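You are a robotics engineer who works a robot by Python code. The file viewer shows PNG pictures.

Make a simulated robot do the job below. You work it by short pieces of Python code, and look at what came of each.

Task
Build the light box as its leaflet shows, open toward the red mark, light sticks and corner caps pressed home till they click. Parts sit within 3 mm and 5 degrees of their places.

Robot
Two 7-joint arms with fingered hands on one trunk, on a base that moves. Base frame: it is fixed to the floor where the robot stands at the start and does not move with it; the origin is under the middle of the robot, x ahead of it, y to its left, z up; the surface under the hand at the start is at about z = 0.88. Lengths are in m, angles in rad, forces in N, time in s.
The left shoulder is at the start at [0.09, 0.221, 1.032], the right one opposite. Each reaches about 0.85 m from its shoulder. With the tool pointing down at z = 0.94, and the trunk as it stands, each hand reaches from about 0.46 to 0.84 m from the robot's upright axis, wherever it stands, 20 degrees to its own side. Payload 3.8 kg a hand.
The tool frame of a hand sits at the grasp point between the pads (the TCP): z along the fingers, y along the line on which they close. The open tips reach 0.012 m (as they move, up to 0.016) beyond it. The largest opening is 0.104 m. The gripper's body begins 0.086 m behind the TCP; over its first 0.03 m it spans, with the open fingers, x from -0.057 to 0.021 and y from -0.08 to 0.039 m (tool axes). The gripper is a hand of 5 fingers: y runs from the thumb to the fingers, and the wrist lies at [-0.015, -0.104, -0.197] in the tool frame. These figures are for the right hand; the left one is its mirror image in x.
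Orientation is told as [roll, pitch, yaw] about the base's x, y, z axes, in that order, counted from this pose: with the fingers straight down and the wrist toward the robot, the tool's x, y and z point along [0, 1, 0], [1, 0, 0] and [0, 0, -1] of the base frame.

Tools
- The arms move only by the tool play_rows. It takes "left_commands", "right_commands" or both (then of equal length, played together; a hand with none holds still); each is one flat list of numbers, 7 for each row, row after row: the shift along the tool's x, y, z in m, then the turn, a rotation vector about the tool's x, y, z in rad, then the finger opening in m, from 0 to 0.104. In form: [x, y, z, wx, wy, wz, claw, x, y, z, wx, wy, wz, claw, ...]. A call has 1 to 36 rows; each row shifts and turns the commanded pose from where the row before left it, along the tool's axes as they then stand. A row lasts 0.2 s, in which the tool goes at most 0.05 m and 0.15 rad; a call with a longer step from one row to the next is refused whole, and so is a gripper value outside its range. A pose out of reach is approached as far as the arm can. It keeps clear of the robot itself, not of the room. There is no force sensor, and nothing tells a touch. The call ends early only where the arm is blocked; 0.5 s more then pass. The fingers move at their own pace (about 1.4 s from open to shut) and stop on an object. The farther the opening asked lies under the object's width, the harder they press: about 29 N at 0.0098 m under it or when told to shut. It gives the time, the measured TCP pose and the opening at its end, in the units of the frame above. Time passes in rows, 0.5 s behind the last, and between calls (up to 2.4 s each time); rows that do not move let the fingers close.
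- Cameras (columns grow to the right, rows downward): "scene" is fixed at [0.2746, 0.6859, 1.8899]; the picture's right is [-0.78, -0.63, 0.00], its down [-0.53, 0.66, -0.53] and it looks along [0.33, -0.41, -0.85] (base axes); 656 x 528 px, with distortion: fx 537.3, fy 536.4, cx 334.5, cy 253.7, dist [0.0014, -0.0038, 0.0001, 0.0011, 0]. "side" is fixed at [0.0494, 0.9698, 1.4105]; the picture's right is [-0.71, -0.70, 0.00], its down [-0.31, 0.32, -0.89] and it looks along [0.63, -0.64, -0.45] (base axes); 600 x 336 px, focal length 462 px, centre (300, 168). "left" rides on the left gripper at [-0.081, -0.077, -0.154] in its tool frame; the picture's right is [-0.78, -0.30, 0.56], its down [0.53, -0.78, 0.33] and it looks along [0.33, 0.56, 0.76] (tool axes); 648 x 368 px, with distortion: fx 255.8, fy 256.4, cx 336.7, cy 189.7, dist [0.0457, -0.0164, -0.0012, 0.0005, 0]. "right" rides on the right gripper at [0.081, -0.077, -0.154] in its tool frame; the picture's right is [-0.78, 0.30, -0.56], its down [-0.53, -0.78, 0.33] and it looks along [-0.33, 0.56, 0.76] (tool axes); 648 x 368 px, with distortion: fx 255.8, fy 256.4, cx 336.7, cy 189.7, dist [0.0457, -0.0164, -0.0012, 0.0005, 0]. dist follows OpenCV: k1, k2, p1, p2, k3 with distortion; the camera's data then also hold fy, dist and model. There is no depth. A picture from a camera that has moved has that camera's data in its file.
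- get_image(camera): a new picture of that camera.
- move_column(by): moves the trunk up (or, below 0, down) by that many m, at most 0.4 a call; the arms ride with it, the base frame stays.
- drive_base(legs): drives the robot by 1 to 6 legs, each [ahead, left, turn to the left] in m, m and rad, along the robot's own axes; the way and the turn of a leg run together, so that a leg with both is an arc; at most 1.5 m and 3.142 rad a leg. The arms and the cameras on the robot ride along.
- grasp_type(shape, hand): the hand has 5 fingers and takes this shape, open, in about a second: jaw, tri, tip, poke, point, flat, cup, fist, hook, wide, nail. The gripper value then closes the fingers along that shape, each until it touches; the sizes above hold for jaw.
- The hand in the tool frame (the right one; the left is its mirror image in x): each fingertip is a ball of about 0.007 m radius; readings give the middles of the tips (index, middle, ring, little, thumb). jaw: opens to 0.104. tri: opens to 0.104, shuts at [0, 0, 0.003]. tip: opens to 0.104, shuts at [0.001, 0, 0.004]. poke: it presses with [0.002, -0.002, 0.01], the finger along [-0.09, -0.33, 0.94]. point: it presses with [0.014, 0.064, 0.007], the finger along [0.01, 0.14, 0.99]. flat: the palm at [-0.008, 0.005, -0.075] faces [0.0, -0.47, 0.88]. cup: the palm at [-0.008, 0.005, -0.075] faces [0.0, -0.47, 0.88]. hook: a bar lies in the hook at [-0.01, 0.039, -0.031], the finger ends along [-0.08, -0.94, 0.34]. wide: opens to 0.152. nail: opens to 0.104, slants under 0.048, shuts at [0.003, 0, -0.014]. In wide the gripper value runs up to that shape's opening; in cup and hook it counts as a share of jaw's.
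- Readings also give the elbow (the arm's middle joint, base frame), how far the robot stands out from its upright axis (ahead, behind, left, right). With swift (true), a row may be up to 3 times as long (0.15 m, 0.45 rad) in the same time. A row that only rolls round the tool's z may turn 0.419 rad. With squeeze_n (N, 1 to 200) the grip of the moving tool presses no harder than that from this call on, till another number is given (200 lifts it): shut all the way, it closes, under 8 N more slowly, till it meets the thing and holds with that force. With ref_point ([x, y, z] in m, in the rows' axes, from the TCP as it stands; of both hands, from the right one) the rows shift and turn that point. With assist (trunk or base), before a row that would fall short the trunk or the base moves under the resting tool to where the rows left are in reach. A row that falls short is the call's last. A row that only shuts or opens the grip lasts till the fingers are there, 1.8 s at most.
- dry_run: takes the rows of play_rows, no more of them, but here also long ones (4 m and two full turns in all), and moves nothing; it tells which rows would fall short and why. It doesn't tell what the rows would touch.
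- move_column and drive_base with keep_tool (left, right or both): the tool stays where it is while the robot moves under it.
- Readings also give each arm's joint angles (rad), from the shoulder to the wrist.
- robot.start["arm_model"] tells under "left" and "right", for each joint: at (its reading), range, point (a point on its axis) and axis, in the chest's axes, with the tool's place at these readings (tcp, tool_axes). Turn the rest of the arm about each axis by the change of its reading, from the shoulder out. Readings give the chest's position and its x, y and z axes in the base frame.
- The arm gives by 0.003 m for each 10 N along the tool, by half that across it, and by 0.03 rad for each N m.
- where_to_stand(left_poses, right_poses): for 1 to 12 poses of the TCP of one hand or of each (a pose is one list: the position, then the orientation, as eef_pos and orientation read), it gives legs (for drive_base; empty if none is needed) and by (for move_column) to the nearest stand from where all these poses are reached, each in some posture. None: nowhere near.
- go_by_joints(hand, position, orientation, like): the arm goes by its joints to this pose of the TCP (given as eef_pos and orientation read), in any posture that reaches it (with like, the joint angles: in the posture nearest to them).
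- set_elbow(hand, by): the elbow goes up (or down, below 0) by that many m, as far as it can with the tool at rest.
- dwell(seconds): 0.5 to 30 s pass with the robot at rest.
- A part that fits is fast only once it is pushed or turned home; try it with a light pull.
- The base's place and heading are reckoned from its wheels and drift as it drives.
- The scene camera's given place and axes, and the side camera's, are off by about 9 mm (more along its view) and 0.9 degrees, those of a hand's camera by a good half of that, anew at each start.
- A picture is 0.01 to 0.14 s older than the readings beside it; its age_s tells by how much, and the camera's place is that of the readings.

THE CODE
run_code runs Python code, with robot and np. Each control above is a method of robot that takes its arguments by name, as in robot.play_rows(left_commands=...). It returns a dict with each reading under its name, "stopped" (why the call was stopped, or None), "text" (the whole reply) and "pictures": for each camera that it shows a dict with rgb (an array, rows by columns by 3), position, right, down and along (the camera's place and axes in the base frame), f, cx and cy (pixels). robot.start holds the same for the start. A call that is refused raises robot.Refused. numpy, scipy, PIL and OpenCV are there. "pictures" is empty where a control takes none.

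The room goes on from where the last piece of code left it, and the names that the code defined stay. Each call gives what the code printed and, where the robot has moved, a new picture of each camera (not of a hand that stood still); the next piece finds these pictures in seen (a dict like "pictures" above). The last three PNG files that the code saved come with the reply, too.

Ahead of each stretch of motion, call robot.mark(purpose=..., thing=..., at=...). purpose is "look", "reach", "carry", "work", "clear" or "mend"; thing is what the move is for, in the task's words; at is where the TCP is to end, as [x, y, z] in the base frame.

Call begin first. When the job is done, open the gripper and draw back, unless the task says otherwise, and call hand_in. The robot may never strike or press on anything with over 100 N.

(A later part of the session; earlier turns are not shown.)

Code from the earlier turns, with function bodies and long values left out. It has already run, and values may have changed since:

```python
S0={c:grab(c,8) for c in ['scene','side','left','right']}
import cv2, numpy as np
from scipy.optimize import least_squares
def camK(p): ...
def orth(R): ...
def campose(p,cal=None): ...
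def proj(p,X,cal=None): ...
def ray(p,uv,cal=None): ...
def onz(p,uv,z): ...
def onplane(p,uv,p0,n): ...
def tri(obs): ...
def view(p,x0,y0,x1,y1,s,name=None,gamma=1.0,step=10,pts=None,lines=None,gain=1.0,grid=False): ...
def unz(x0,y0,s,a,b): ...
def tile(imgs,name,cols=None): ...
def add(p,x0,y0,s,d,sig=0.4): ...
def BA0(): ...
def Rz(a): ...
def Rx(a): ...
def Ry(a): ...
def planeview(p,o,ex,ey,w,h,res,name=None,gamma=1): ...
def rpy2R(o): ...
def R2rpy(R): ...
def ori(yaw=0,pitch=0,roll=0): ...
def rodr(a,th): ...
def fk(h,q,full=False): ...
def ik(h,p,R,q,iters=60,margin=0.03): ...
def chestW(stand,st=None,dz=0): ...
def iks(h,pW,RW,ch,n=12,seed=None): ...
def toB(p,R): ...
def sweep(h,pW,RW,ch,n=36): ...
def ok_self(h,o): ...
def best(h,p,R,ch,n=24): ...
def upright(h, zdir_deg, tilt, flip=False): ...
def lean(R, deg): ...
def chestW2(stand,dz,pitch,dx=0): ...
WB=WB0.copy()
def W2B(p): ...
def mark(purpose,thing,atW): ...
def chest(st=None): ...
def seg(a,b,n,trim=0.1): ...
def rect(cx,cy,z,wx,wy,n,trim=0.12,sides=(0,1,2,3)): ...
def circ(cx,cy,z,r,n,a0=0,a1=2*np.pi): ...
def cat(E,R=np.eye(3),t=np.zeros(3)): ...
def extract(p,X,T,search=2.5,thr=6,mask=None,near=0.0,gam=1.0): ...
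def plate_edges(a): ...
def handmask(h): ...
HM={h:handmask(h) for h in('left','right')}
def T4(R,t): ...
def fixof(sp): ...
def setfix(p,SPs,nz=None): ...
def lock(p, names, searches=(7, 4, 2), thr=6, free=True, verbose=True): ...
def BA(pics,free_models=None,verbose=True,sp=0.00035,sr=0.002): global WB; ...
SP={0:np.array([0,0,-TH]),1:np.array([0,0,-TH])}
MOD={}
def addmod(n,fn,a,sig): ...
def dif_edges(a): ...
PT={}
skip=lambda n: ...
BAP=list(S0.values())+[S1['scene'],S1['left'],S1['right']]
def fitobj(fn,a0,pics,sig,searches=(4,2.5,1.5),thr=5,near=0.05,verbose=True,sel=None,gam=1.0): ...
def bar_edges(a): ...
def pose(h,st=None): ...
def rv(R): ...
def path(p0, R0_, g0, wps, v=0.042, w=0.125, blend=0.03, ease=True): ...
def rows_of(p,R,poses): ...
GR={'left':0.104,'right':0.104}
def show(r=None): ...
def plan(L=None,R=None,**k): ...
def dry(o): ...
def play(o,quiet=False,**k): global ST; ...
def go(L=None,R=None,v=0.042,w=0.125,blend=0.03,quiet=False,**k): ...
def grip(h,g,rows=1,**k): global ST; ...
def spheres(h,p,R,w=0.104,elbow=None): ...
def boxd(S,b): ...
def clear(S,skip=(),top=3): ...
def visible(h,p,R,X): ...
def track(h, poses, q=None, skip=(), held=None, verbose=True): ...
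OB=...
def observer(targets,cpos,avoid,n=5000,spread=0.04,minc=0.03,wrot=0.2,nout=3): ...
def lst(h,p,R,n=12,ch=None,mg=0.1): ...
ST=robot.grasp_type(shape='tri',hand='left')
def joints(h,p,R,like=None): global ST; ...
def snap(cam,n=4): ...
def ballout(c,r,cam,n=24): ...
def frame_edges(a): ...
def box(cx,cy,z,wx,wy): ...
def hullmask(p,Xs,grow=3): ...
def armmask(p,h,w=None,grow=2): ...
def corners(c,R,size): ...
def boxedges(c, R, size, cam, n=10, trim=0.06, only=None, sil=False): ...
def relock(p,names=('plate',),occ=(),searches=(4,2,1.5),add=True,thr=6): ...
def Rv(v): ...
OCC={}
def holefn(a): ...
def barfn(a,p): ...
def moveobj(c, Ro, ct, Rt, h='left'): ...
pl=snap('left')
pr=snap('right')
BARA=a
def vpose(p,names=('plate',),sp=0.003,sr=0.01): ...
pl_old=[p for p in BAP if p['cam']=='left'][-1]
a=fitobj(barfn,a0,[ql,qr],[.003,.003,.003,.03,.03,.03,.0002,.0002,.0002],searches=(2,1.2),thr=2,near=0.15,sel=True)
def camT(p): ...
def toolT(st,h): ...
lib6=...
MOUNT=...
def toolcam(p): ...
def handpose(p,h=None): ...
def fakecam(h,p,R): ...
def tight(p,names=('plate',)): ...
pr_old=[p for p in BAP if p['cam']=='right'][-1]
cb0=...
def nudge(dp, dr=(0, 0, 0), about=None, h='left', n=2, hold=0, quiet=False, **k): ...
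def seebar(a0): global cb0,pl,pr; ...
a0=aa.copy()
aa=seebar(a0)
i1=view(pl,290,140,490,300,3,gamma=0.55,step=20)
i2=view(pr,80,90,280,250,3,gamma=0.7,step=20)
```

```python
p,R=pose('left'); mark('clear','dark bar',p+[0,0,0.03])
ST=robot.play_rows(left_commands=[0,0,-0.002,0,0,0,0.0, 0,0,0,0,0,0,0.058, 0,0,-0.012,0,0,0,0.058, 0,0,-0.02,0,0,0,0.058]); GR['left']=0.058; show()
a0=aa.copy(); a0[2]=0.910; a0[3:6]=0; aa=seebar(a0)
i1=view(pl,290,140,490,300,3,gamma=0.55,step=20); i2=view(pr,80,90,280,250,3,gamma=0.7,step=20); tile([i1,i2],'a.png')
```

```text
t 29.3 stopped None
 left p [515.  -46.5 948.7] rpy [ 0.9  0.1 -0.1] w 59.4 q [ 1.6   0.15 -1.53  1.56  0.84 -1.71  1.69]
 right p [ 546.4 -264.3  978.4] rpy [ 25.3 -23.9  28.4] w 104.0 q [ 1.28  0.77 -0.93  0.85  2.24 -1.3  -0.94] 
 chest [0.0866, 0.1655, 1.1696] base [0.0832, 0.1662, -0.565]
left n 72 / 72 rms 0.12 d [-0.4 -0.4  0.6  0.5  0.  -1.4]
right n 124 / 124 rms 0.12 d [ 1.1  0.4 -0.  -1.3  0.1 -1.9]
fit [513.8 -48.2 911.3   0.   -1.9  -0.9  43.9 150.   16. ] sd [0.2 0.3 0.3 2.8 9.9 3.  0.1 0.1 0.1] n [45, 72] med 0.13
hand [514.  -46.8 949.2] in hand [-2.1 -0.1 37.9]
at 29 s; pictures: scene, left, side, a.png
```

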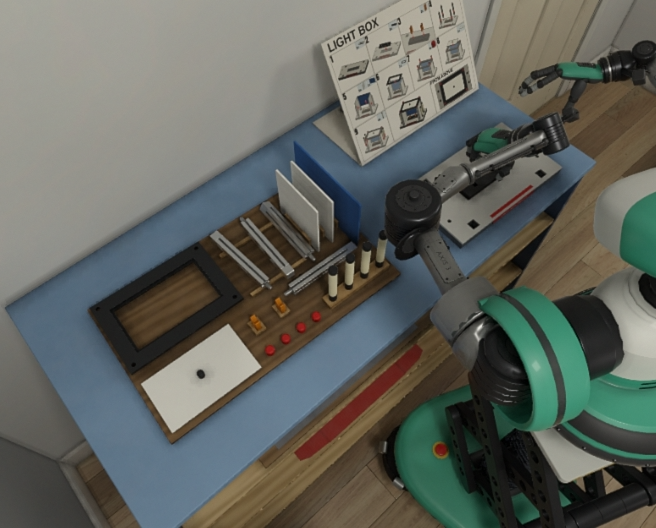

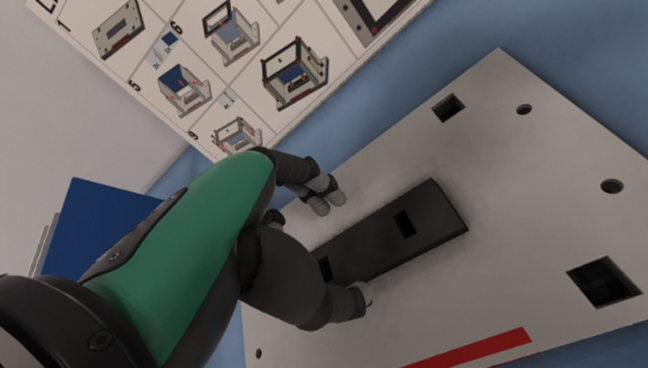

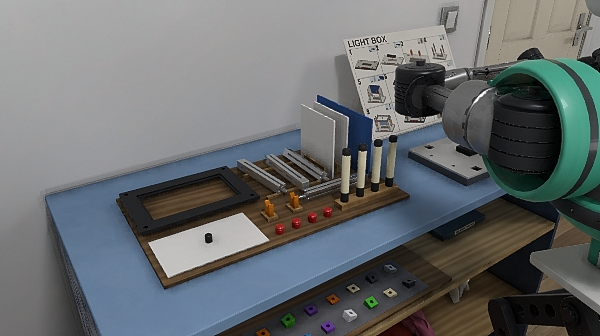

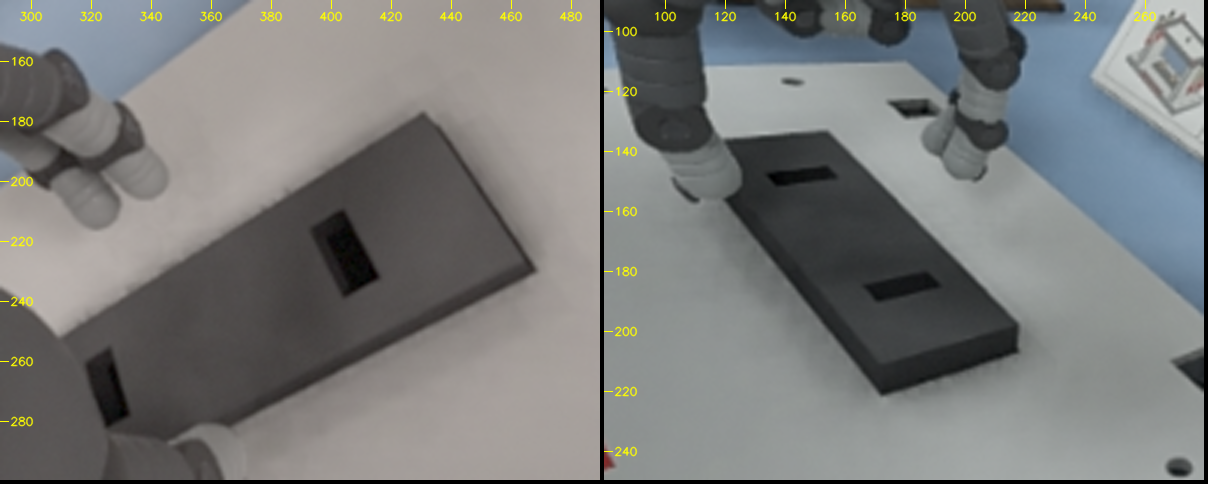

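```python
del MOD['bar']
for p in BAP: p.get('eo',{}).pop('bar',None)
def bar2_edges(a):
    x,y,yaw,z,wx,wy,sx,sy,sp=a
    E=rect(0,0,0,wx,wy,8,0.1,sides=(1,2))+rect(0,sp,0,sx,sy,4,0.22)+rect(0,-sp,0,sx,sy,4,0.22)
    return cat(E,Rz(yaw),np.array([x,y,z]))
addmod('bar2',bar2_edges,[0.5138,-0.0482,0,0.919,0.044,0.15,0.021,0.011,0.04],[.003,.003,.02,.003,.001,.001,.001,.001,.0005])
OCC['bar']=corners(np.array([0.514,-0.048,0.912]),np.eye(3),(0.046,0.152,0.014))
for p in(pl,pr):
    q=tight(p); X,T=bar2_edges(MOD['bar2'][1]); I,U,N,G=extract(q,X,T,1.5,2,near=0.2); p['eo']['bar2']=(I,U,N); BAP.append(p)
BA(BAP,verbose=2)
lib7=r'''
CMD={}
def resync(h=None):
    for k in([h] if h else['left','right']): CMD[k]=toolT(ST,k)
def cpose(h):
    M=WB@CMD[h]; return M[:3,3].copy(),orth(M[:3,:3])
def plan(L=None,R=None,**k):
    o={}
    for h,w in(('left',L),('right',R)):
        if w is not None: o[h]=path(*cpose(h),GR[h],w,**k)
    n=max(len(a) for a in o.values())
    for h in o: o[h]=o[h]+[o[h][-1]]*(n-len(o[h]))
    return o
def dry(o):
    n=len(next(iter(o.values()))); st=int(np.ceil(n/36))
    kw={h+'_commands':rows_of(*cpose(h),o[h][::-1][::st][::-1]) for h in o}
    r=robot.dry_run(**kw); t=r['text'].split('\n'); t=[a for a in t if 'fingertips' not in a]; print('dry',n,'rows:',' '.join(t)[:600]); return 'every row' in r['text']
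def play(o,quiet=False,free=False,**k):
    global ST
    n=len(next(iter(o.values()))); rows={h:rows_of(*cpose(h),o[h]) for h in o}
    m=int(np.ceil(n/np.ceil(n/36)))
    for i in range(0,n,m):
        r=robot.play_rows(**{h+'_commands':rows[h][7*i:7*(i+m)] for h in o},**k); ST=r
        if r['stopped']: break
    for h in o:
        GR[h]=o[h][-1][2]; p,R=pose(h); pt,Rt=o[h][-1][:2]; dr=rv(R@Rt.T)
        if not quiet: print(h,'miss mm',np.round((p-pt)*1000,1),'deg',np.round(np.degrees(dr),2),'w %.1f'%(r[h+'_grip_width']*1000),'q',np.round(r[h+'_joint angles'],2),'t',r['time_s'])
        g=0.25 if free else 0
        CMD[h]=np.linalg.inv(WB)@T4(Rv(g*dr)@Rt,pt+g*(p-pt))
        if r['stopped']: resync(h)
    if r['stopped']: print('STOPPED',r['stopped'],r['text'][:400]); show()
    return r
def nudge(dp,dr=(0,0,0),about=None,h='left',n=2,hold=0,quiet=False,**k):
    p0,R0_=pose(h); p,R=cpose(h); c=p if about is None else np.array(about); dr=np.array(dr,float); dp=np.array(dp,float)
    ps=[(c+dp*t+Rv(dr*t)@(p-c),Rv(dr*t)@R,GR[h]) for t in np.linspace(0,1,n+1)[1:]]
    r=play({h:ps+[ps[-1]]*hold},quiet=True,**k); p2,R2=pose(h)
    if not quiet: print('nudge cmd',np.round((ps[-1][0]-p)*1000,1),'read',np.round((p2-p0)*1000,1),'off',np.round((p2-ps[-1][0])*1000,1),'rot cmd',np.round(np.degrees(dr),2),'off',np.round(np.degrees(rv(R2@ps[-1][1].T)),2),'w',ST[h+'_grip_width'])
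    return r
'''
open('lib7.py','w').write(lib7); exec(lib7); resync()
CMD['left']=np.linalg.inv(WB)@T4(handpose(tight(pl))[1],handpose(tight(pl))[0])
i1=view(S0['scene'],240,292,300,342,10,gamma=0.8); i2=view(S0['side'],252,185,312,235,10,gamma=0.8); i3=view(S0['left'],305,170,365,220,10,gamma=0.8)
tile([i1,i2,i3],'a.png')
```

```text
rms [0.33 0.32 0.44 0.18 0.16 0.18 0.18 0.18 0.15 0.49 0.53 0.2  0.22 0.28 0.23 0.2 ]
left [ -2.   -6.3   0.  -14.7   0.7   2.1] +- [0.5 0.5 1.1 1.3 1.3 1.3]
right [-3.1  1.9 -1.7  5.3  6.2 -7. ] +- [0.9 0.7 1.  1.3 1.4 1.3]
stand [  0.4   1.9 222.8] [0.7 1.  1.3]
plate [514.  -48.   -0.  906.1 340.2 190.2  75.1 115.2  20.8  35.1 150.2   4.5  45.  151.4]
dif [529.6 717.1  -5.5 893.  116.4 195.9]
frame [699.9 691.2  -6.  903.8 175.9 256.7 116.9 197.   75.  115.2   4.6]
bar2 [513.8 -48.   -1.7 919.1  44.2 150.2  21.2  11.3  40.1]
nz [[0.8, 3.4], [0.7, 1.6], [0.6, 2.2], [0.4, 1.2], [0.7, 1.1], [0.8, 1.6], [1.5, 1.7], [1.1, 5.4], [0.6, 2.2], [0.5, 1.2], [0.8, 1.6], [0.6, 1.0], [0.8, 1.8]]
at 29 s; pictures: a.png
```

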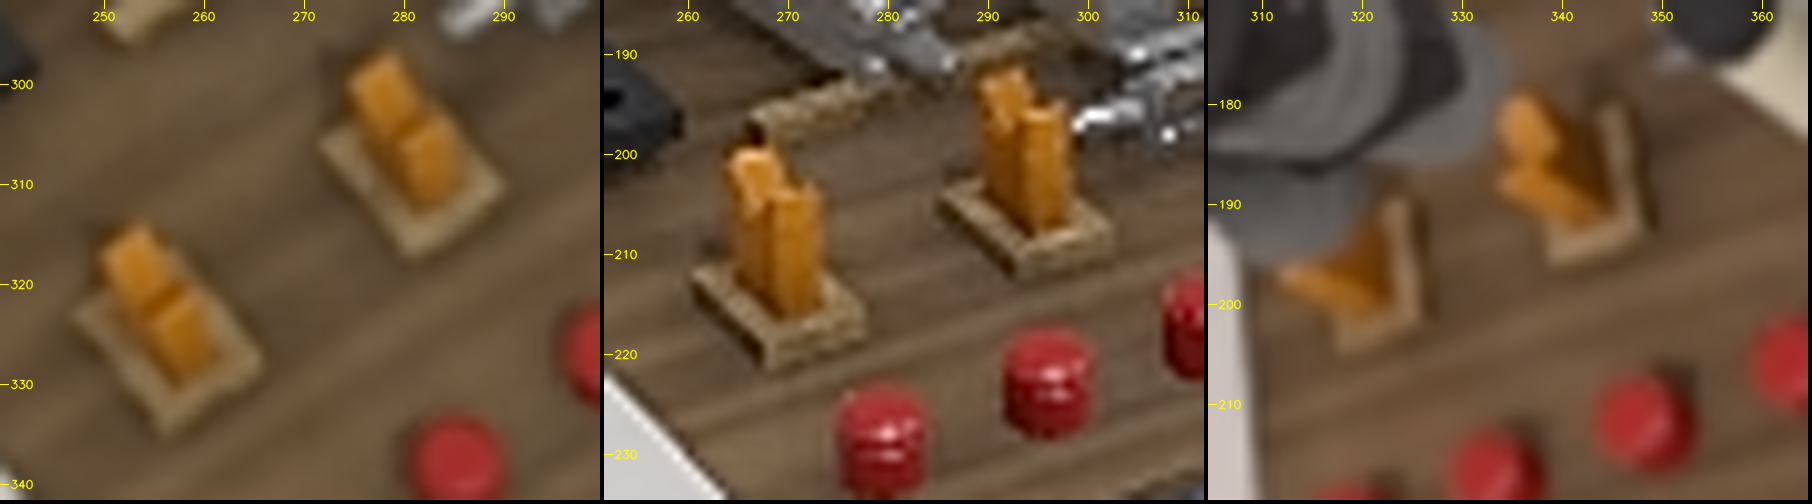

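```python
H={}
for n,(a,b,c,d) in dict(L=((256,321.7),(251.8,315.6),(270.8,203.6),(266.2,199.7)),R=((282,304.7),(276.7,298.5),(295.2,195.3),(291.3,192))).items():
    n_,e1=tri([(S0['scene'],a),(S0['side'],c)]); f_,e2=tri([(S0['scene'],b),(S0['side'],d)]); H[n]=(n_+f_)/2; print(n,n_,f_,e1,e2)
print(onz(S0['side'],(268.2,221.5),0.889),onz(S0['scene'],(256.3,335),0.889))
OB['bar']=(0.492,0.536,-0.123,0.027,0.9,0.919)
ph=H['R']+[0,0,0.035]
o=plan(L=[((0.514,-0.04,1.0),ori(-10)),((0.53,0.12,1.10),ori(-40),0.04),((0.545,0.46,1.10),ori(-85)),(ph+[0,0,0.04],ori(-90),0.03),(ph,ori(-90),0.03,0.025)])
track('left',o['left'])
if dry(o):
    mark('reach','orange holder',ph); play(o,free=True); pl=snap('left')
    view(pl,300,130,560,330,4,'a.png',gamma=0.7,step=20,pts=[H['R']+[x,y,0] for x in(-.01,.01) for y in(-.005,.005)])
```

```text
L [0.5407 0.5765 0.923 ] [0.5568 0.5766 0.9241] [ 0.7 -0.  -0.7 -0. ] [ 0. -0. -0. -0.]
R [0.5387 0.5171 0.9243] [0.5563 0.5165 0.9236] [-0.3  0.   0.3  0. ] [ 0.1 -0.  -0.1 -0. ]
[0.5314 0.5875 0.889 ] [0.5323 0.5882 0.889 ]
left n 20 bad [] margin 0.31 end q [ 1.39  1.75 -1.35  1.62  2.26 -1.39 -1.45] elbow [0.24 0.66 1.18] clear [(39, 'bar', 10, 0), (46, 'st1', 8, 17), (47, 'st1', 8, 18), (47, 'st1', 8, 19)]
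dry 20 rows: every row is in reach
left miss mm [-1.7 -1.6  1. ] deg [-0.11 -0.17  0.26] w 30.5 q [ 1.42  1.76 -1.36  1.63  2.26 -1.38 -1.44] t 34.3
at 34 s; pictures: scene, left, side, a.png
```

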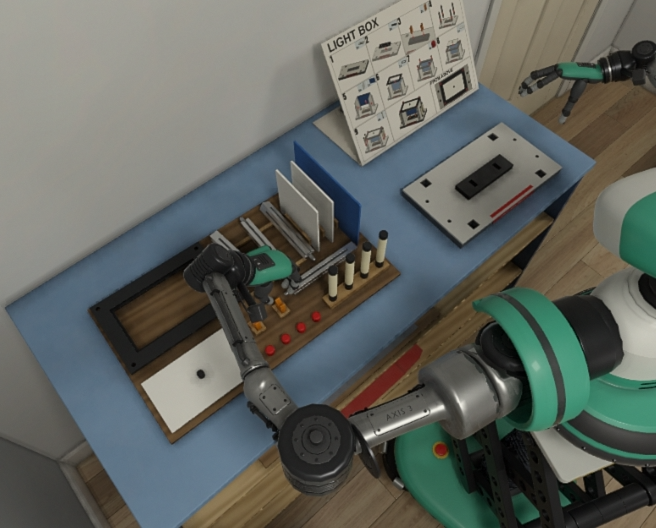

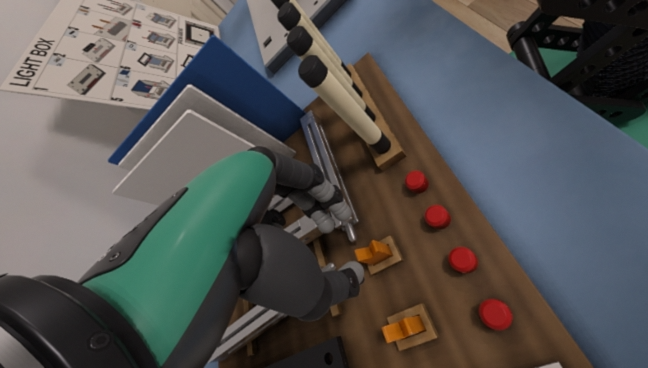

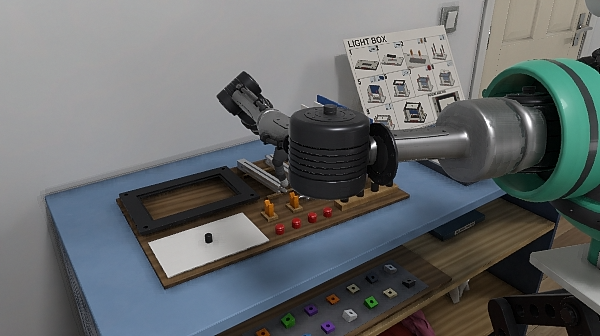

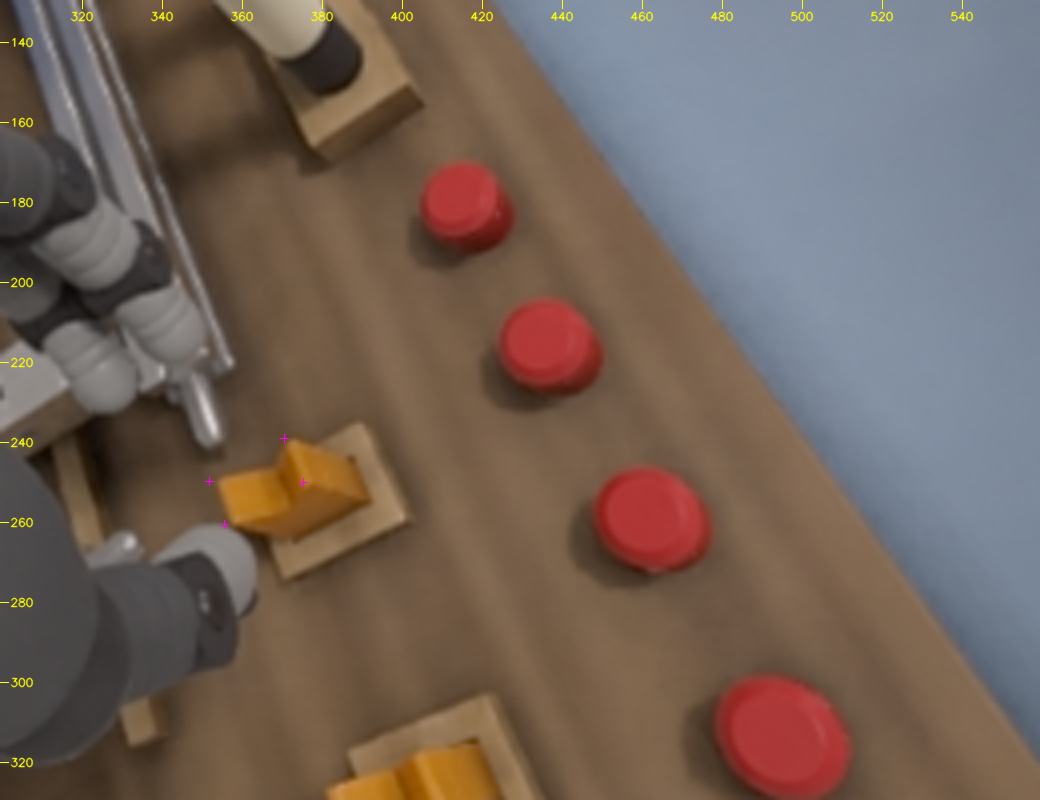

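```python
def holderfn(a,p,low=0.024,bottom=False):
    # a: top centre, rotvec, width, thickness, notch depth, height
    w,t,nd=a[6]/2,a[7]/2,a[8]; cam=(campose(p)[1]-hc0)@hR0; E=[]
    L=a[9] if bottom else low
    Eb=boxedges(np.zeros(3),np.eye(3),(2*w,2*t,L),cam+[0,0,L/2],n=(6,4,7),trim=0.12)
    for X,T in Eb:
        top=np.all(X[:,2]>L/2-1e-6); bot=np.all(X[:,2]<-L/2+1e-6)
        if top and abs(T[0,0])>0.9: continue
        if bot and not bottom: continue
        E.append((X-[0,0,L/2],T))
    for sy in(-1,1):
        E+= [seg((w,sy*t,0),(0.001,sy*t,-nd),3,0.2)]
    for sx in(-1,1):
        if not any(np.allclose(X[:,0],sx*w) and np.allclose(X[:,2],0) for X,T in E): E.append(seg((sx*w,-t,0),(sx*w,t,0),3,0.25))
    return cat(E,Rv(a[3:6]),a[:3])
HF={}
for n in 'RL':
    hc0=H[n].copy(); hR0=np.eye(3)
    HF[n]=fitobj(holderfn,[*H[n],0,0,0,0.02,0.01,0.008,0.034],[pl,S0['scene'],S0['side']],[.002,.002,.002,.01,.01,.05,.0007,.0005,.003,1e-5],searches=(2,1.5,1.2),thr=4,near=0.15,sel=True)
view(pl,335,225,455,360,7,'a.png',gamma=0.7,pts=np.vstack([holderfn(HF[n],pl)[0] for n in 'RL'])); plH=pl
```

```text
fit [546.2 517.3 925.    4.6  11.   48.1  18.1  10.4   8.8  34. ] sd [ 0.6  0.5  1.1 20.6 34.1 31.9  0.6  0.4  2.9  0. ] n [35, 33, 32] med 0.23
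fit [547.2 576.5 924.5  -4.1   3.  -45.1  18.9  10.1  11.   34. ] sd [ 0.6  0.4  1.  18.5 17.1 33.9  0.7  0.4  6.2  0. ] n [7, 31, 35] med 0.17
at 34 s; pictures: a.png
```

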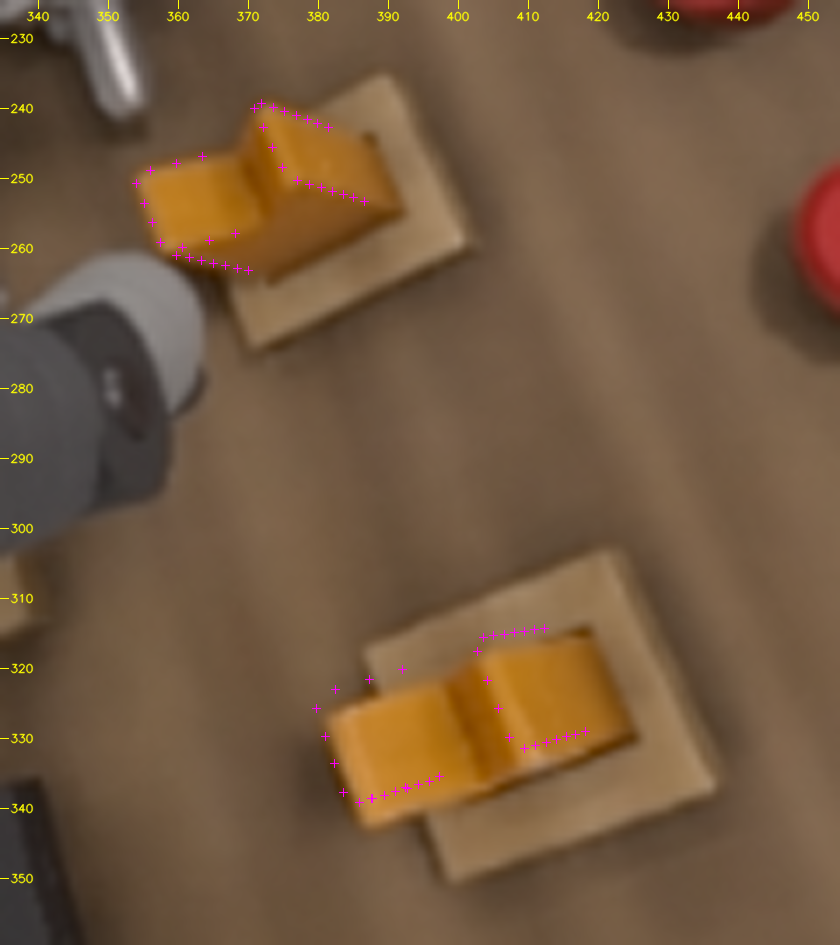

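```python
names=['cap1','cap2','cap3','cap4','st1','st2','st3','w1f','w1n','w2f','w2n','bf','bn','fNR','tNR']
def patches(p,Xs,labels,name,r=14,s=6,cols=8,gamma=0.7,marks=True):
    ims=[];org={}
    for X,l in zip(Xs,labels):
        u,v=proj(p,X) if len(X)==3 else X; x0=int(round(u))-r; y0=int(round(v))-r
        H_,W_=p['rgb'].shape[:2]; x0=int(np.clip(x0,0,W_-2*r)); y0=int(np.clip(y0,0,H_-2*r))
        c=view(p,x0,y0,x0+2*r,y0+2*r,s,gamma=gamma,step=1000,pts=[(u,v)] if marks else None); cv2.putText(c,l,(3,12),0,0.45,(0,255,255),1,cv2.LINE_AA); ims.append(c)
        k=len(ims)-1; org[l]=(x0,y0,(k%cols)*(2*r*s+4),(k//cols)*(2*r*s+4),s)
    tile(ims,name,cols); return org
def pick(org,l,a,b):
    x0,y0,ox,oy,s=org[l]; return unz(x0,y0,s,a-ox,b-oy)
org=patches(pl,[PT[n] for n in names],names,'a.png',r=18,s=5)
```

```text
at 34 s; pictures: a.png
```

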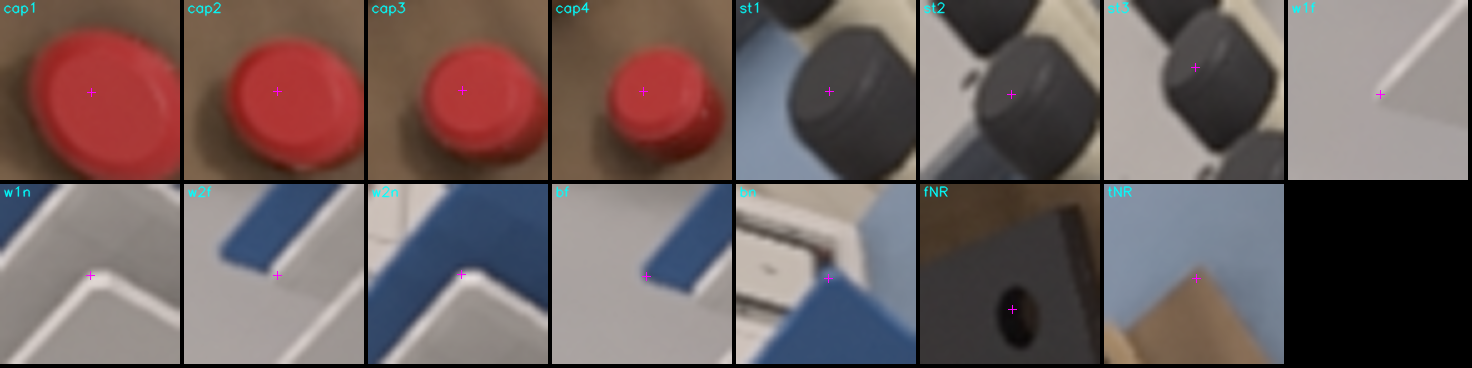

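```python
for n,(a_,b_,sg) in dict(cap1=(108,101,.7),cap2=(293,97,.7),cap3=(476,93,.7),cap4=(654,91,.7),st1=(834,72,1.2),st2=(1018,80,1.2),w1f=(1380,95,1),w1n=(100,278,.8),w2f=(274,276,1),w2n=(472,276,.8),bf=(647,274,1),bn=(829,272,1),fNR=(1018,317,.5),tNR=(1199,266,1)).items():
    pl.setdefault('po',{})[n]=(pick(org,n,a_,b_),sg)
BAP.append(pl); BA(BAP,verbose=2); print({k:np.round(PT[k]*1000,1) for k in PT})
for n in 'RL':
    hc0=H[n].copy()
    HF[n]=fitobj(holderfn,[*(H[n]+[-0.001,0.0005,0]),0,0,0,0.02,0.01,0.009,0.034],[pl,S0['scene'],S0['side']],[.002,.002,.002,.01,.01,.02,.0003,.0003,.001,1e-5],searches=(2.5,1.5,1.2),thr=4,near=0.1,sel=True)
view(pl,335,225,455,360,5,'a.png',gamma=0.7,pts=np.vstack([holderfn(HF[n],pl)[0] for n in 'RL']))
```

```text
rms [0.35 0.33 0.48 0.19 0.16 0.18 0.18 0.18 0.15 0.5  0.52 0.2  0.22 0.27 0.23 0.2  0.36]
left [ -2.2  -6.1   0.7 -14.9   0.7   1.9] +- [0.5 0.5 0.9 1.3 1.3 1.2]
right [-3.5  1.9 -1.3  5.3  5.8 -7.2] +- [0.9 0.7 0.9 1.3 1.4 1.2]
stand [  0.4   1.6 222.4] [0.6 0.9 1.2]
plate [514.  -48.   -0.  905.6 340.2 190.2  75.1 115.1  20.8  35.1 150.2   4.5  45.  151.3]
dif [529.7 717.4  -5.4 892.4 116.5 196.1]
frame [700.2 691.4  -6.  903.1 176.1 256.9 117.  197.   75.  115.4   4.6]
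bar2 [513.8 -48.   -1.7 918.6  44.2 150.2  21.2  11.3  40.1]
nz [[0.8, 3.4], [0.5, 1.8], [0.5, 2.1], [0.6, 1.5], [0.7, 1.2], [0.7, 1.6], [1.4, 1.7], [1.1, 5.2], [0.6, 2.2], [0.5, 1.2], [0.8, 1.7], [0.7, 1.0], [0.9, 1.9], [0.8, 0.8]]
{'red': array([431.6,  21.7, 905.5]), 'w1f': array([ 743.4,  369.5, 1037.2]), 'w1n': array([ 607.5,  370.7, 1037.6]), 'w2f': array([ 742.7,  331.8, 1037.3]), 'w2n': array([ 607.2,  332.4, 1037.6]), 'bf': array([ 783.7,  293.2, 1036.5]), 'bn': array([ 567.3,  294.9, 1037.6]), 'tNR': array([456.3, 267.8, 886.7]), 'cap1': array([486.9, 587.1, 902.6]), 'cap2': array([486.6, 549.1, 902.6]), 'cap3': array([486.3, 510.9, 902.7]), 'cap4': array([486.2, 473. , 902.8]), 'st1': array([ 495.7,  421.6, 1021.8]), 'st2': array([ 495.4,  380. , 1021.5]), 'st3': array([ 495.4,  338.1, 1020.9]), 'fFL': array([777.2, 806.1, 902.1]), 'fFR': array([773.9, 575.8, 904.1]), 'fNR': array([624.4, 576.6, 903.8]), 'fNL': array([625.4, 807.2, 903.7]), 'slL': array([701.4, 731.2, 905.3]), 'slR': array([699.8, 650.9, 906. ]), 'st4': array([ 495.3,  297.1, 1021.4]), 'tFR': array([792.5, 266.1, 889.3])}
fit [546.8 516.8 923.4   4.3  -4.  -30.9  20.    9.8   8.6  34. ] sd [ 0.5  0.5  1.2 16.8 16.4 20.1  0.3  0.3  1.5  0. ] n [35, 34, 33] med 0.15
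fit [546.5 577.4 924.7  -9.9   3.9 -23.1  19.6   9.9   9.   34. ] sd [ 0.5  0.2  0.8 15.6 18.9 11.7  0.7  0.2  1.4  0. ] n [28, 32, 33] med 0.14
at 34 s; pictures: a.png
```

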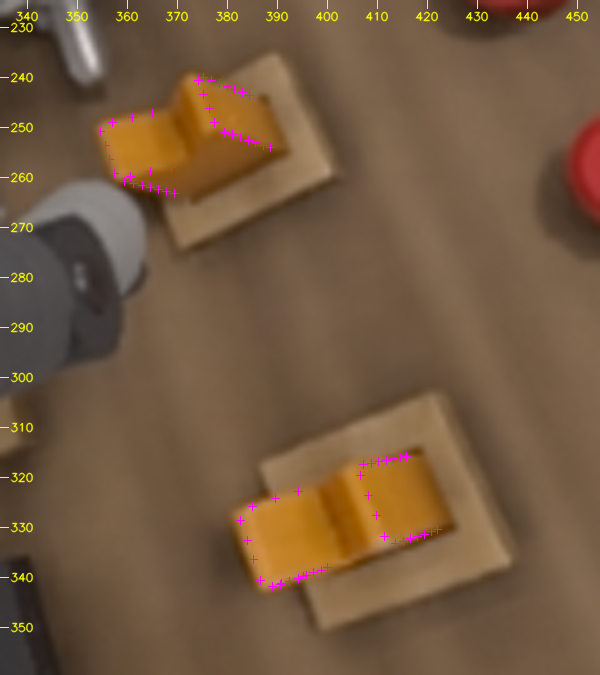

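```python
def sync(p,g=0.7):
    # pull the tracked command toward the hand pose seen in a calibrated picture
    h=p['cam']; a_,b_=handpose(p); c_,d_=cpose(h); print('seen-cmd',np.round((a_-c_)*1000,1),np.round(np.degrees(rv(b_@d_.T)),2))
    CMD[h]=np.linalg.inv(WB)@T4(Rv(g*rv(b_@d_.T))@d_,c_+g*(a_-c_))
sync(pl)
pg=np.array([0.5468,0.5168,0.9138]); mark('reach','orange holder',pg)
go(L=[(pg+[0,0,0.02],ori(-90.5),0.026),(pg,ori(-90.5),0.026,0.015)])
grip('left',0.0,squeeze_n=12); pl=snap('left',3)
view(pl,290,170,420,290,6,'a.png',gamma=0.7)
```

```text
seen-cmd [ 0.5 -0.2  0.6] [-0.08 -0.24  0.15]
left miss mm [-0.9 -0.1  2. ] deg [0.17 0.17 0.11] w 23.5 q [ 1.36  1.74 -1.44  1.61  2.28 -1.3  -1.52] t 35.2
grip 0.0044 [[-0.0093, 0.0096, 0.0047], [0.0089, 0.0091, 0.0037], [0.0243, -0.0074, -0.0601], [0.0361, -0.0076, -0.0668], [0.0004, -0.0106, 0.0029]] None
at 37 s; pictures: scene, left, side, a.png
```

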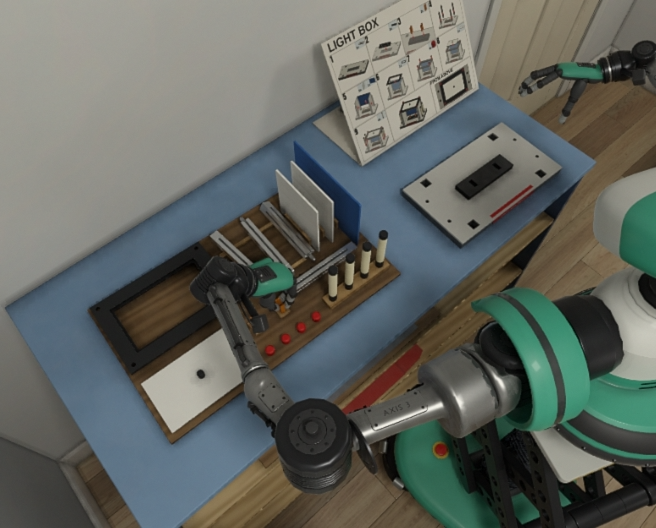

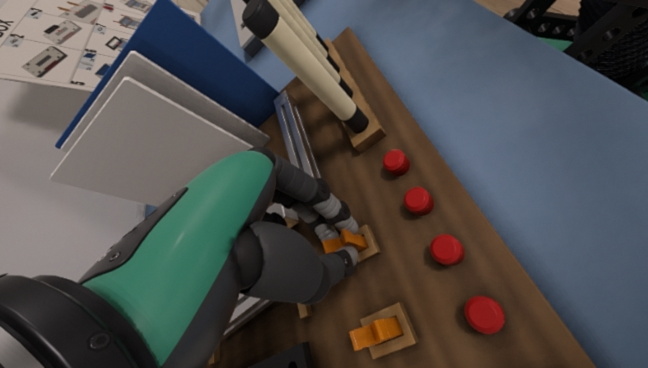

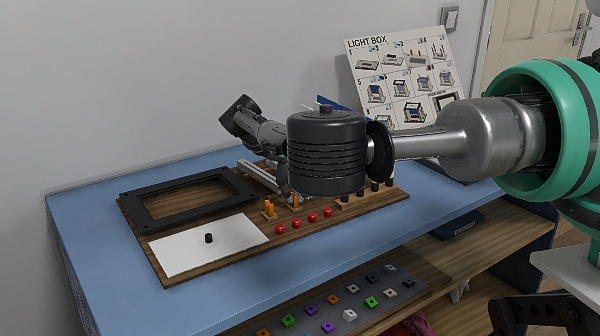

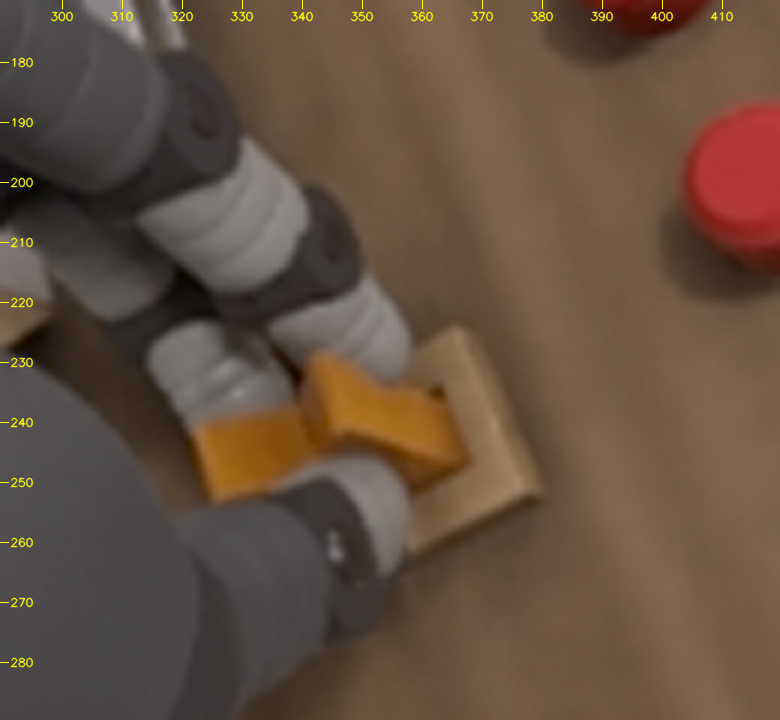

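```python
def slot(s): b=MOD['bar2'][1]; return np.array([b[0],b[1],b[3]])+Rz(b[2])@[0,s*b[8],0]
def look(names=('plate','bar2'),occ=(),n=3,add=False,cams=('left','right')):
    global pl,pr
    out=[]
    for c in cams:
        p=snap(c,n); p['eo']={}
        if c=='left': pl=p
        else: pr=p
        base=HM[c]|armmask(p,'right' if c=='left' else 'left'); ex=hullmask(p,list(occ)+[v for k,v in OCC.items() if k!='bar'],3)
        p['mask']=base|ex|hullmask(p,[OCC['bar']],3); d=lock(p,['plate'],(4,2,1.5),6,verbose=False)
        q=tight(p)
        for nm in names[1:]:
            X,T=MOD[nm][0](MOD[nm][1]); I,U,N,G=extract(q,X,T,1.5,2,near=0.2,mask=base|ex)
            if len(I): p['eo'][nm]=(I,U,N)
        p['mask']=base; q=tight(p,names); out.append(q)
        print(c,{k:len(v[0]) for k,v in p['eo'].items()},'d',np.round(d*1000,1))
        if add: BAP.append(p)
    return out
p,R=cpose('left'); ph=slot(1)+[0,0,0.0245+0.007]
o=plan(L=[(p+[0,0,0.022],None,None,0.012),(p+[0,0.0,0.06],None),((0.545,0.47,1.10),None),((0.53,0.17,1.10),ori(-90)),(ph+[0,0.01,0.05],None),(ph,ori(-90),None,0.02)])
track('left',o['left'],held=[(0,0,0.015,0.012)],skip=('tray',))
if dry(o):
    mark('carry','orange holder',ph); play(o,free=True)
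    hc0=ph+[0,0,0.009]; ql,qr=look(occ=[corners(hc0-[0,0,0.017],np.eye(3),(0.024,0.014,0.038))],add=True)
    a0=np.array([*hc0,0,0,0,0.02,0.01,0.009,0.034]); hf=lambda a,p:holderfn(a,p,bottom=True)
    i1=view(ql,300,200,400,290,7,gamma=0.6,pts=hf(a0,ql)[0]); u,v=proj(qr,hc0); i2=view(qr,u-50,v-30,u+50,v+60,7,gamma=0.6,pts=hf(a0,qr)[0]); tile([i1,i2],'a.png')
```

```text
left n 22 bad [] margin 0.37 end q [ 1.49  0.56 -1.37  1.65  1.52 -1.04 -0.19] elbow [0.45 0.41 1.12] clear [(4, 'bar', 0, 21, 'held'), (12, 'table', 0, 0, 'held'), (14, 'bar', 0, 20, 'held'), (21, 'bar', 10, 21)]
dry 22 rows: every row is in reach
left miss mm [0.8 0.4 0.5] deg [0.06 0.06 0.3 ] w 4.9 q [ 1.51  0.56 -1.4   1.65  1.54 -1.02 -0.18] t 41.7
left {'plate': 68, 'bar2': 14} d [-0.6 -0.6 -0.5  2.3 -1.4  0.3]
right {'plate': 121, 'bar2': 26} d [ 1.2  0.1  0.1 -1.  -0.1 -1.7]
at 42 s; pictures: scene, left, side, a.png
```

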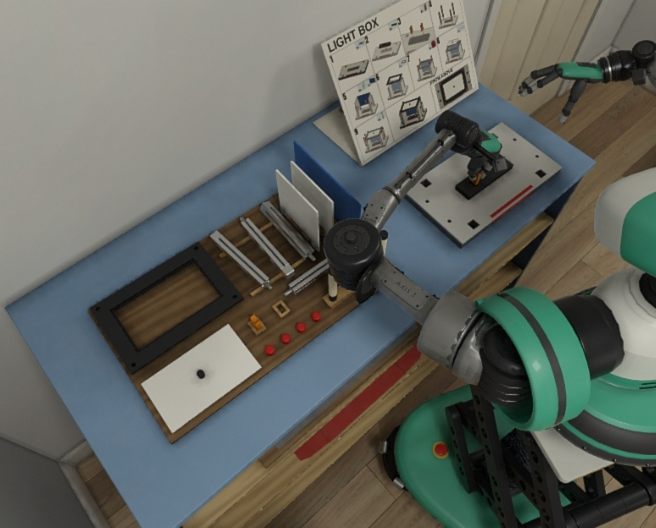

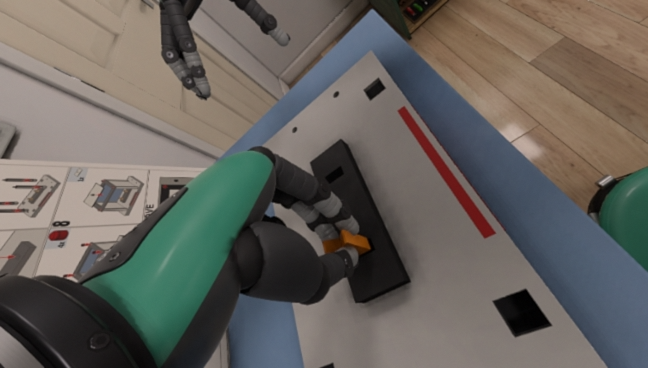

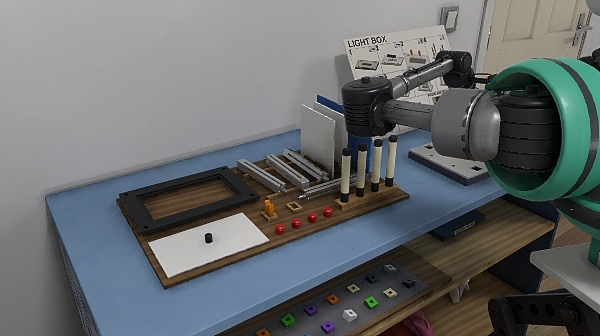

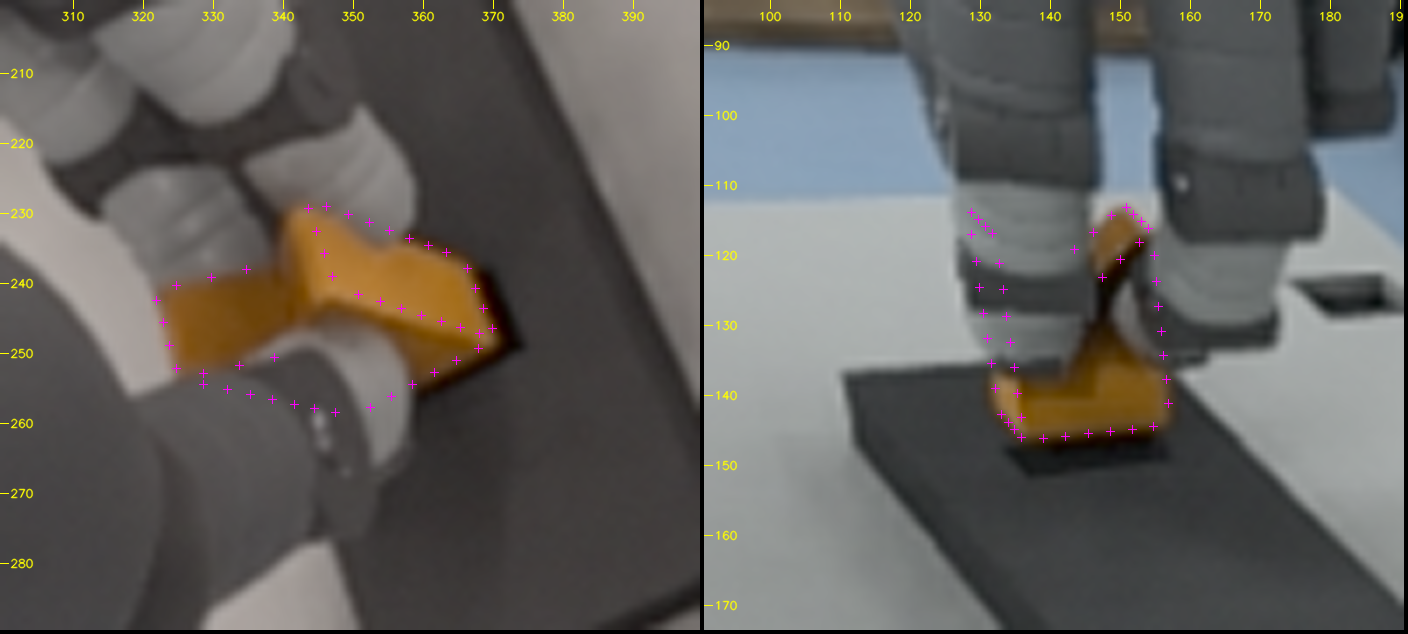

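```python
def colormask(p,kind):
    im=p['rgbf']; r,g,b=im[...,0],im[...,1],im[...,2]
    if kind=='orange': m=(r>1.9*b+8)&(r>1.15*g)&(g>1.3*b)
    if kind=='red': m=(r>1.9*g+8)&(r>1.9*b+8)
    if kind=='blue': m=(b>1.9*r+8)&(b>1.3*g)
    return cv2.dilate(m.astype(np.uint8),np.ones((5,5),np.uint8))>0
def tipsmask(p,h='left',r=0.0062,own=None):
    # fingertip balls and the links behind them
    src=own if own is not None else p; pp,R=handpose(src,h); ft=np.array(p['st'][h+'_fingertips']); o=[]
    for i,back in((0,[0,0.010,-0.012]),(1,[0,0.010,-0.012]),(4,[0,-0.010,-0.014])):
        a=pp+R@ft[i]; b=pp+R@(ft[i]+back); o.append(np.vstack([ballout(a,r,p,12),ballout(b,r*1.25,p,12)]))
    return o
def fitholder(a0,ql,qr,free_dims=False):
    global hc0
    hc0=np.array(a0[:3])
    ql=dict(ql); qr=dict(qr); tl=tipsmask(ql); tr=tipsmask(qr,own=ql)
    ql['mask']=~colormask(ql,'orange')|hullmask(ql,[tl[2]],1)|hullmask(ql,[tl[0]],0); qr['mask']=~colormask(qr,'orange')|hullmask(qr,tr[:2],1)
    a=fitobj(hf,a0,[ql,qr],[.003,.003,.003,.1,.1,.05]+([.0003,.0003,.001,.002] if free_dims else [1e-5]*4),searches=(2,1.5,1.2),thr=4,near=0.15,sel=True)
    ims=[]
    for q in(ql,qr):
        X,T=hf(a,q); I,U,N,G=extract(q,X,T,1.2,4); u,v=proj(q,a[:3]-[0,0,0.02]); ims.append(view(q,u-35,v-30,u+35,v+30,8,gamma=0.6,pts=X[I]))
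    tile(ims,'a.png'); bot=a[:3]+Rv(a[3:6])@[0,0,-a[9]]; print('bottom',np.round(bot*1000,1),'tilt deg',np.round(np.degrees(a[3:6]),1)); return a,bot
ah,bot=fitholder(a0,ql,qr,True); print(slot(1))
```

```text
fit [514.   -7.6 959.9   5.6   1.3 -44.9  19.6   9.8   8.9  34.4] sd [ 0.7  0.6  0.9 20.8 27.2 21.9  0.5  0.3  1.3  1. ] n [26, 19] med 0.09
bottom [513.9  -7.5 925.6] tilt deg [ 0.3  0.1 -2.6]
[ 0.5139 -0.0079  0.9186]
at 42 s; pictures: a.png
```

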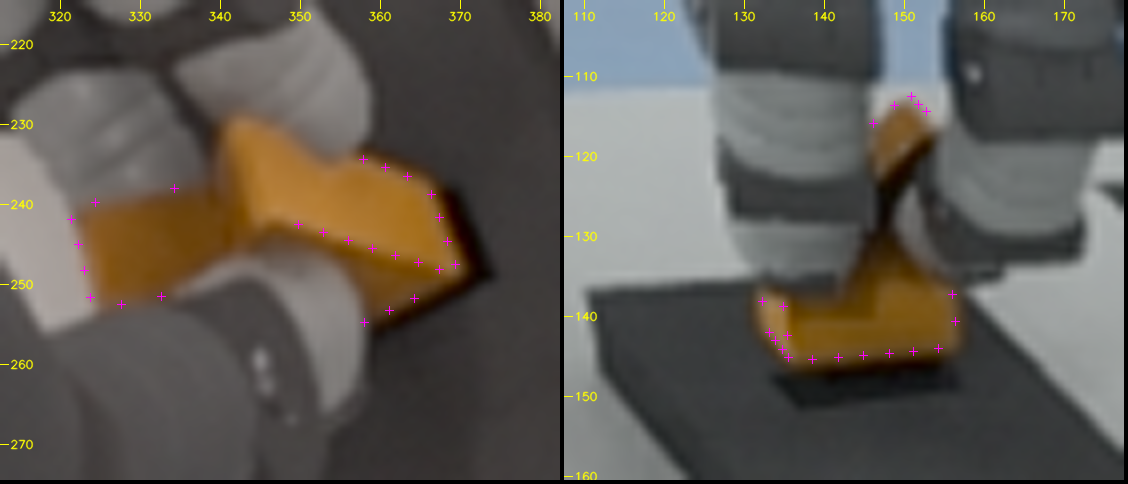

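```python
d=slot(1)-bot; mark('carry','orange holder',cpose('left')[0]+[0,0,-0.017])
nudge([d[0],d[1],-0.013],[0,0,0.025],about=bot,n=4)
ql,qr=look(occ=[corners(hc0-[0,0,0.027],np.eye(3),(0.024,0.014,0.038))]); print('hand',np.round(handpose(ql)[0]*1000,1),'cmd',np.round(cpose('left')[0]*1000,1))
i1=view(ql,310,215,390,280,7,gamma=0.6); i2=view(qr,105,110,185,175,7,gamma=0.6); tile([i1,i2],'a.png')
```

```text
nudge cmd [ -0.   -0.4 -13. ] read [ -1.4  -0.7 -13.9] off [-0.8 -0.  -0.5] rot cmd [0.   0.   1.43] off [ 0.1   0.05 -0.24] w 0.0049
left {'plate': 68, 'bar2': 13} d [-0.2 -2.3  0.1  3.5 -1.9  0.2]
right {'plate': 117, 'bar2': 25} d [ 0.9  0.2 -0.3 -1.  -0.3 -1.8]
hand [513.5  -8.5 937.5] cmd [514.   -8.2 937.2]
at 43 s; pictures: scene, left, side, a.png
```

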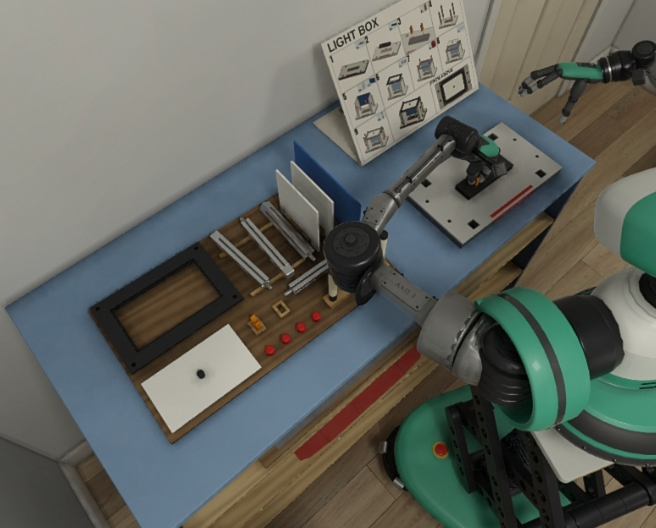

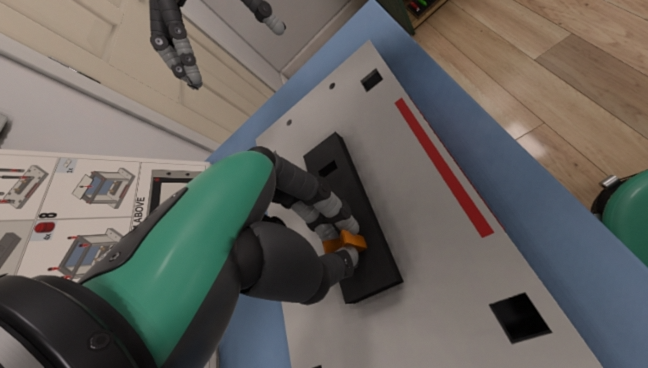

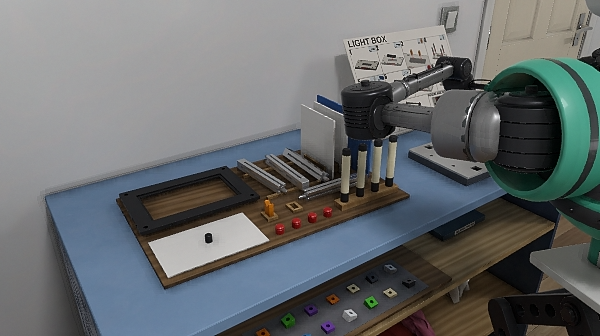

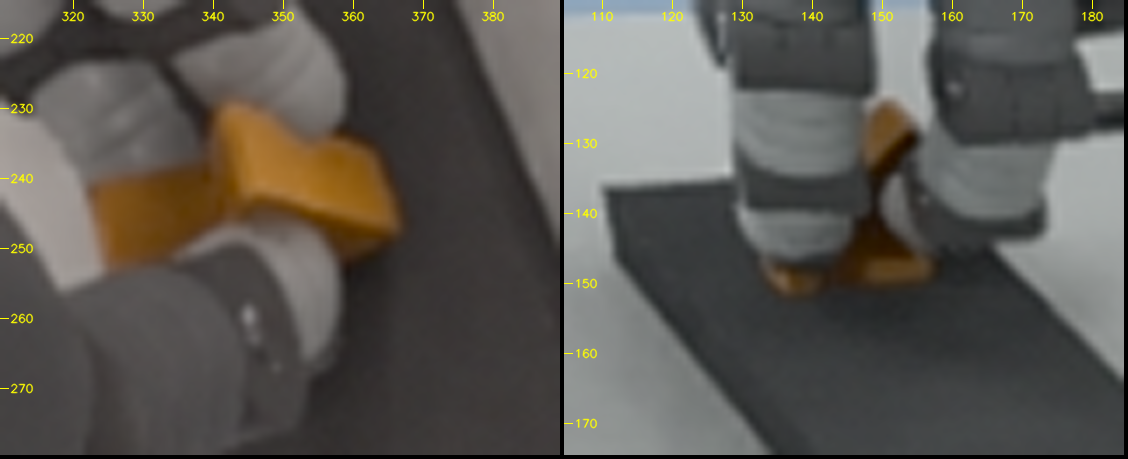

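```python
nudge([0,0,-0.007],n=2); print(pose('left')[0])
p,R=cpose('left'); mark('clear','orange holder',p+[0,0,0.04])
grip('left',0.026); go(L=[(p+[0,0,0.04],None,0.03,0.025)],free=True)
ql,qr=look(occ=[corners(slot(1)+[0,0,0.012],np.eye(3),(0.024,0.014,0.03))])
hf=lambda a,p:holderfn(a,p,low=0.018)
ah2,_=fitholder(np.array([*(slot(1)+[0,0,0.023]),0,0,0,0.0198,0.01,0.009,0.0344]),ql,qr)
```

```text
nudge cmd [ 0.  0. -7.] read [-0.7 -1.1 -3.5] off [-1.4 -1.1  3. ] rot cmd [0. 0. 0.] off [-0.02  0.04 -0.24] w 0.005
[ 0.5126 -0.0093  0.9332]
grip 0.026 [[-0.0087, 0.0172, 0.0027], [0.0088, 0.0168, 0.0024], [0.0247, -0.0059, -0.0564], [0.0356, -0.0076, -0.0632], [-0.0009, -0.0183, 0.0014]] None
left miss mm [-0.9 -0.   2.2] deg [ 0.1   0.05 -0.24] w 27.9 q [ 1.54  0.56 -1.37  1.66  1.54 -1.06 -0.14] t 46.3
left {'plate': 72, 'bar2': 26} d [-0.3 -1.1 -0.3  1.3 -2.2  0.1]
right {'plate': 122, 'bar2': 26} d [ 0.9  0.2 -0.3 -0.7 -0.6 -1.5]
fit [513.8  -7.4 943.7   9.6  30.9  10.2  19.8  10.    9.   34.4] sd [ 0.2  0.3  0.4 36.5 21.  17.7  0.   0.   0.   0. ] n [33, 30] med 0.18
bottom [512.7  -7.1 909.3] tilt deg [0.5 1.8 0.6]
at 46 s; pictures: scene, left, side, a.png
```

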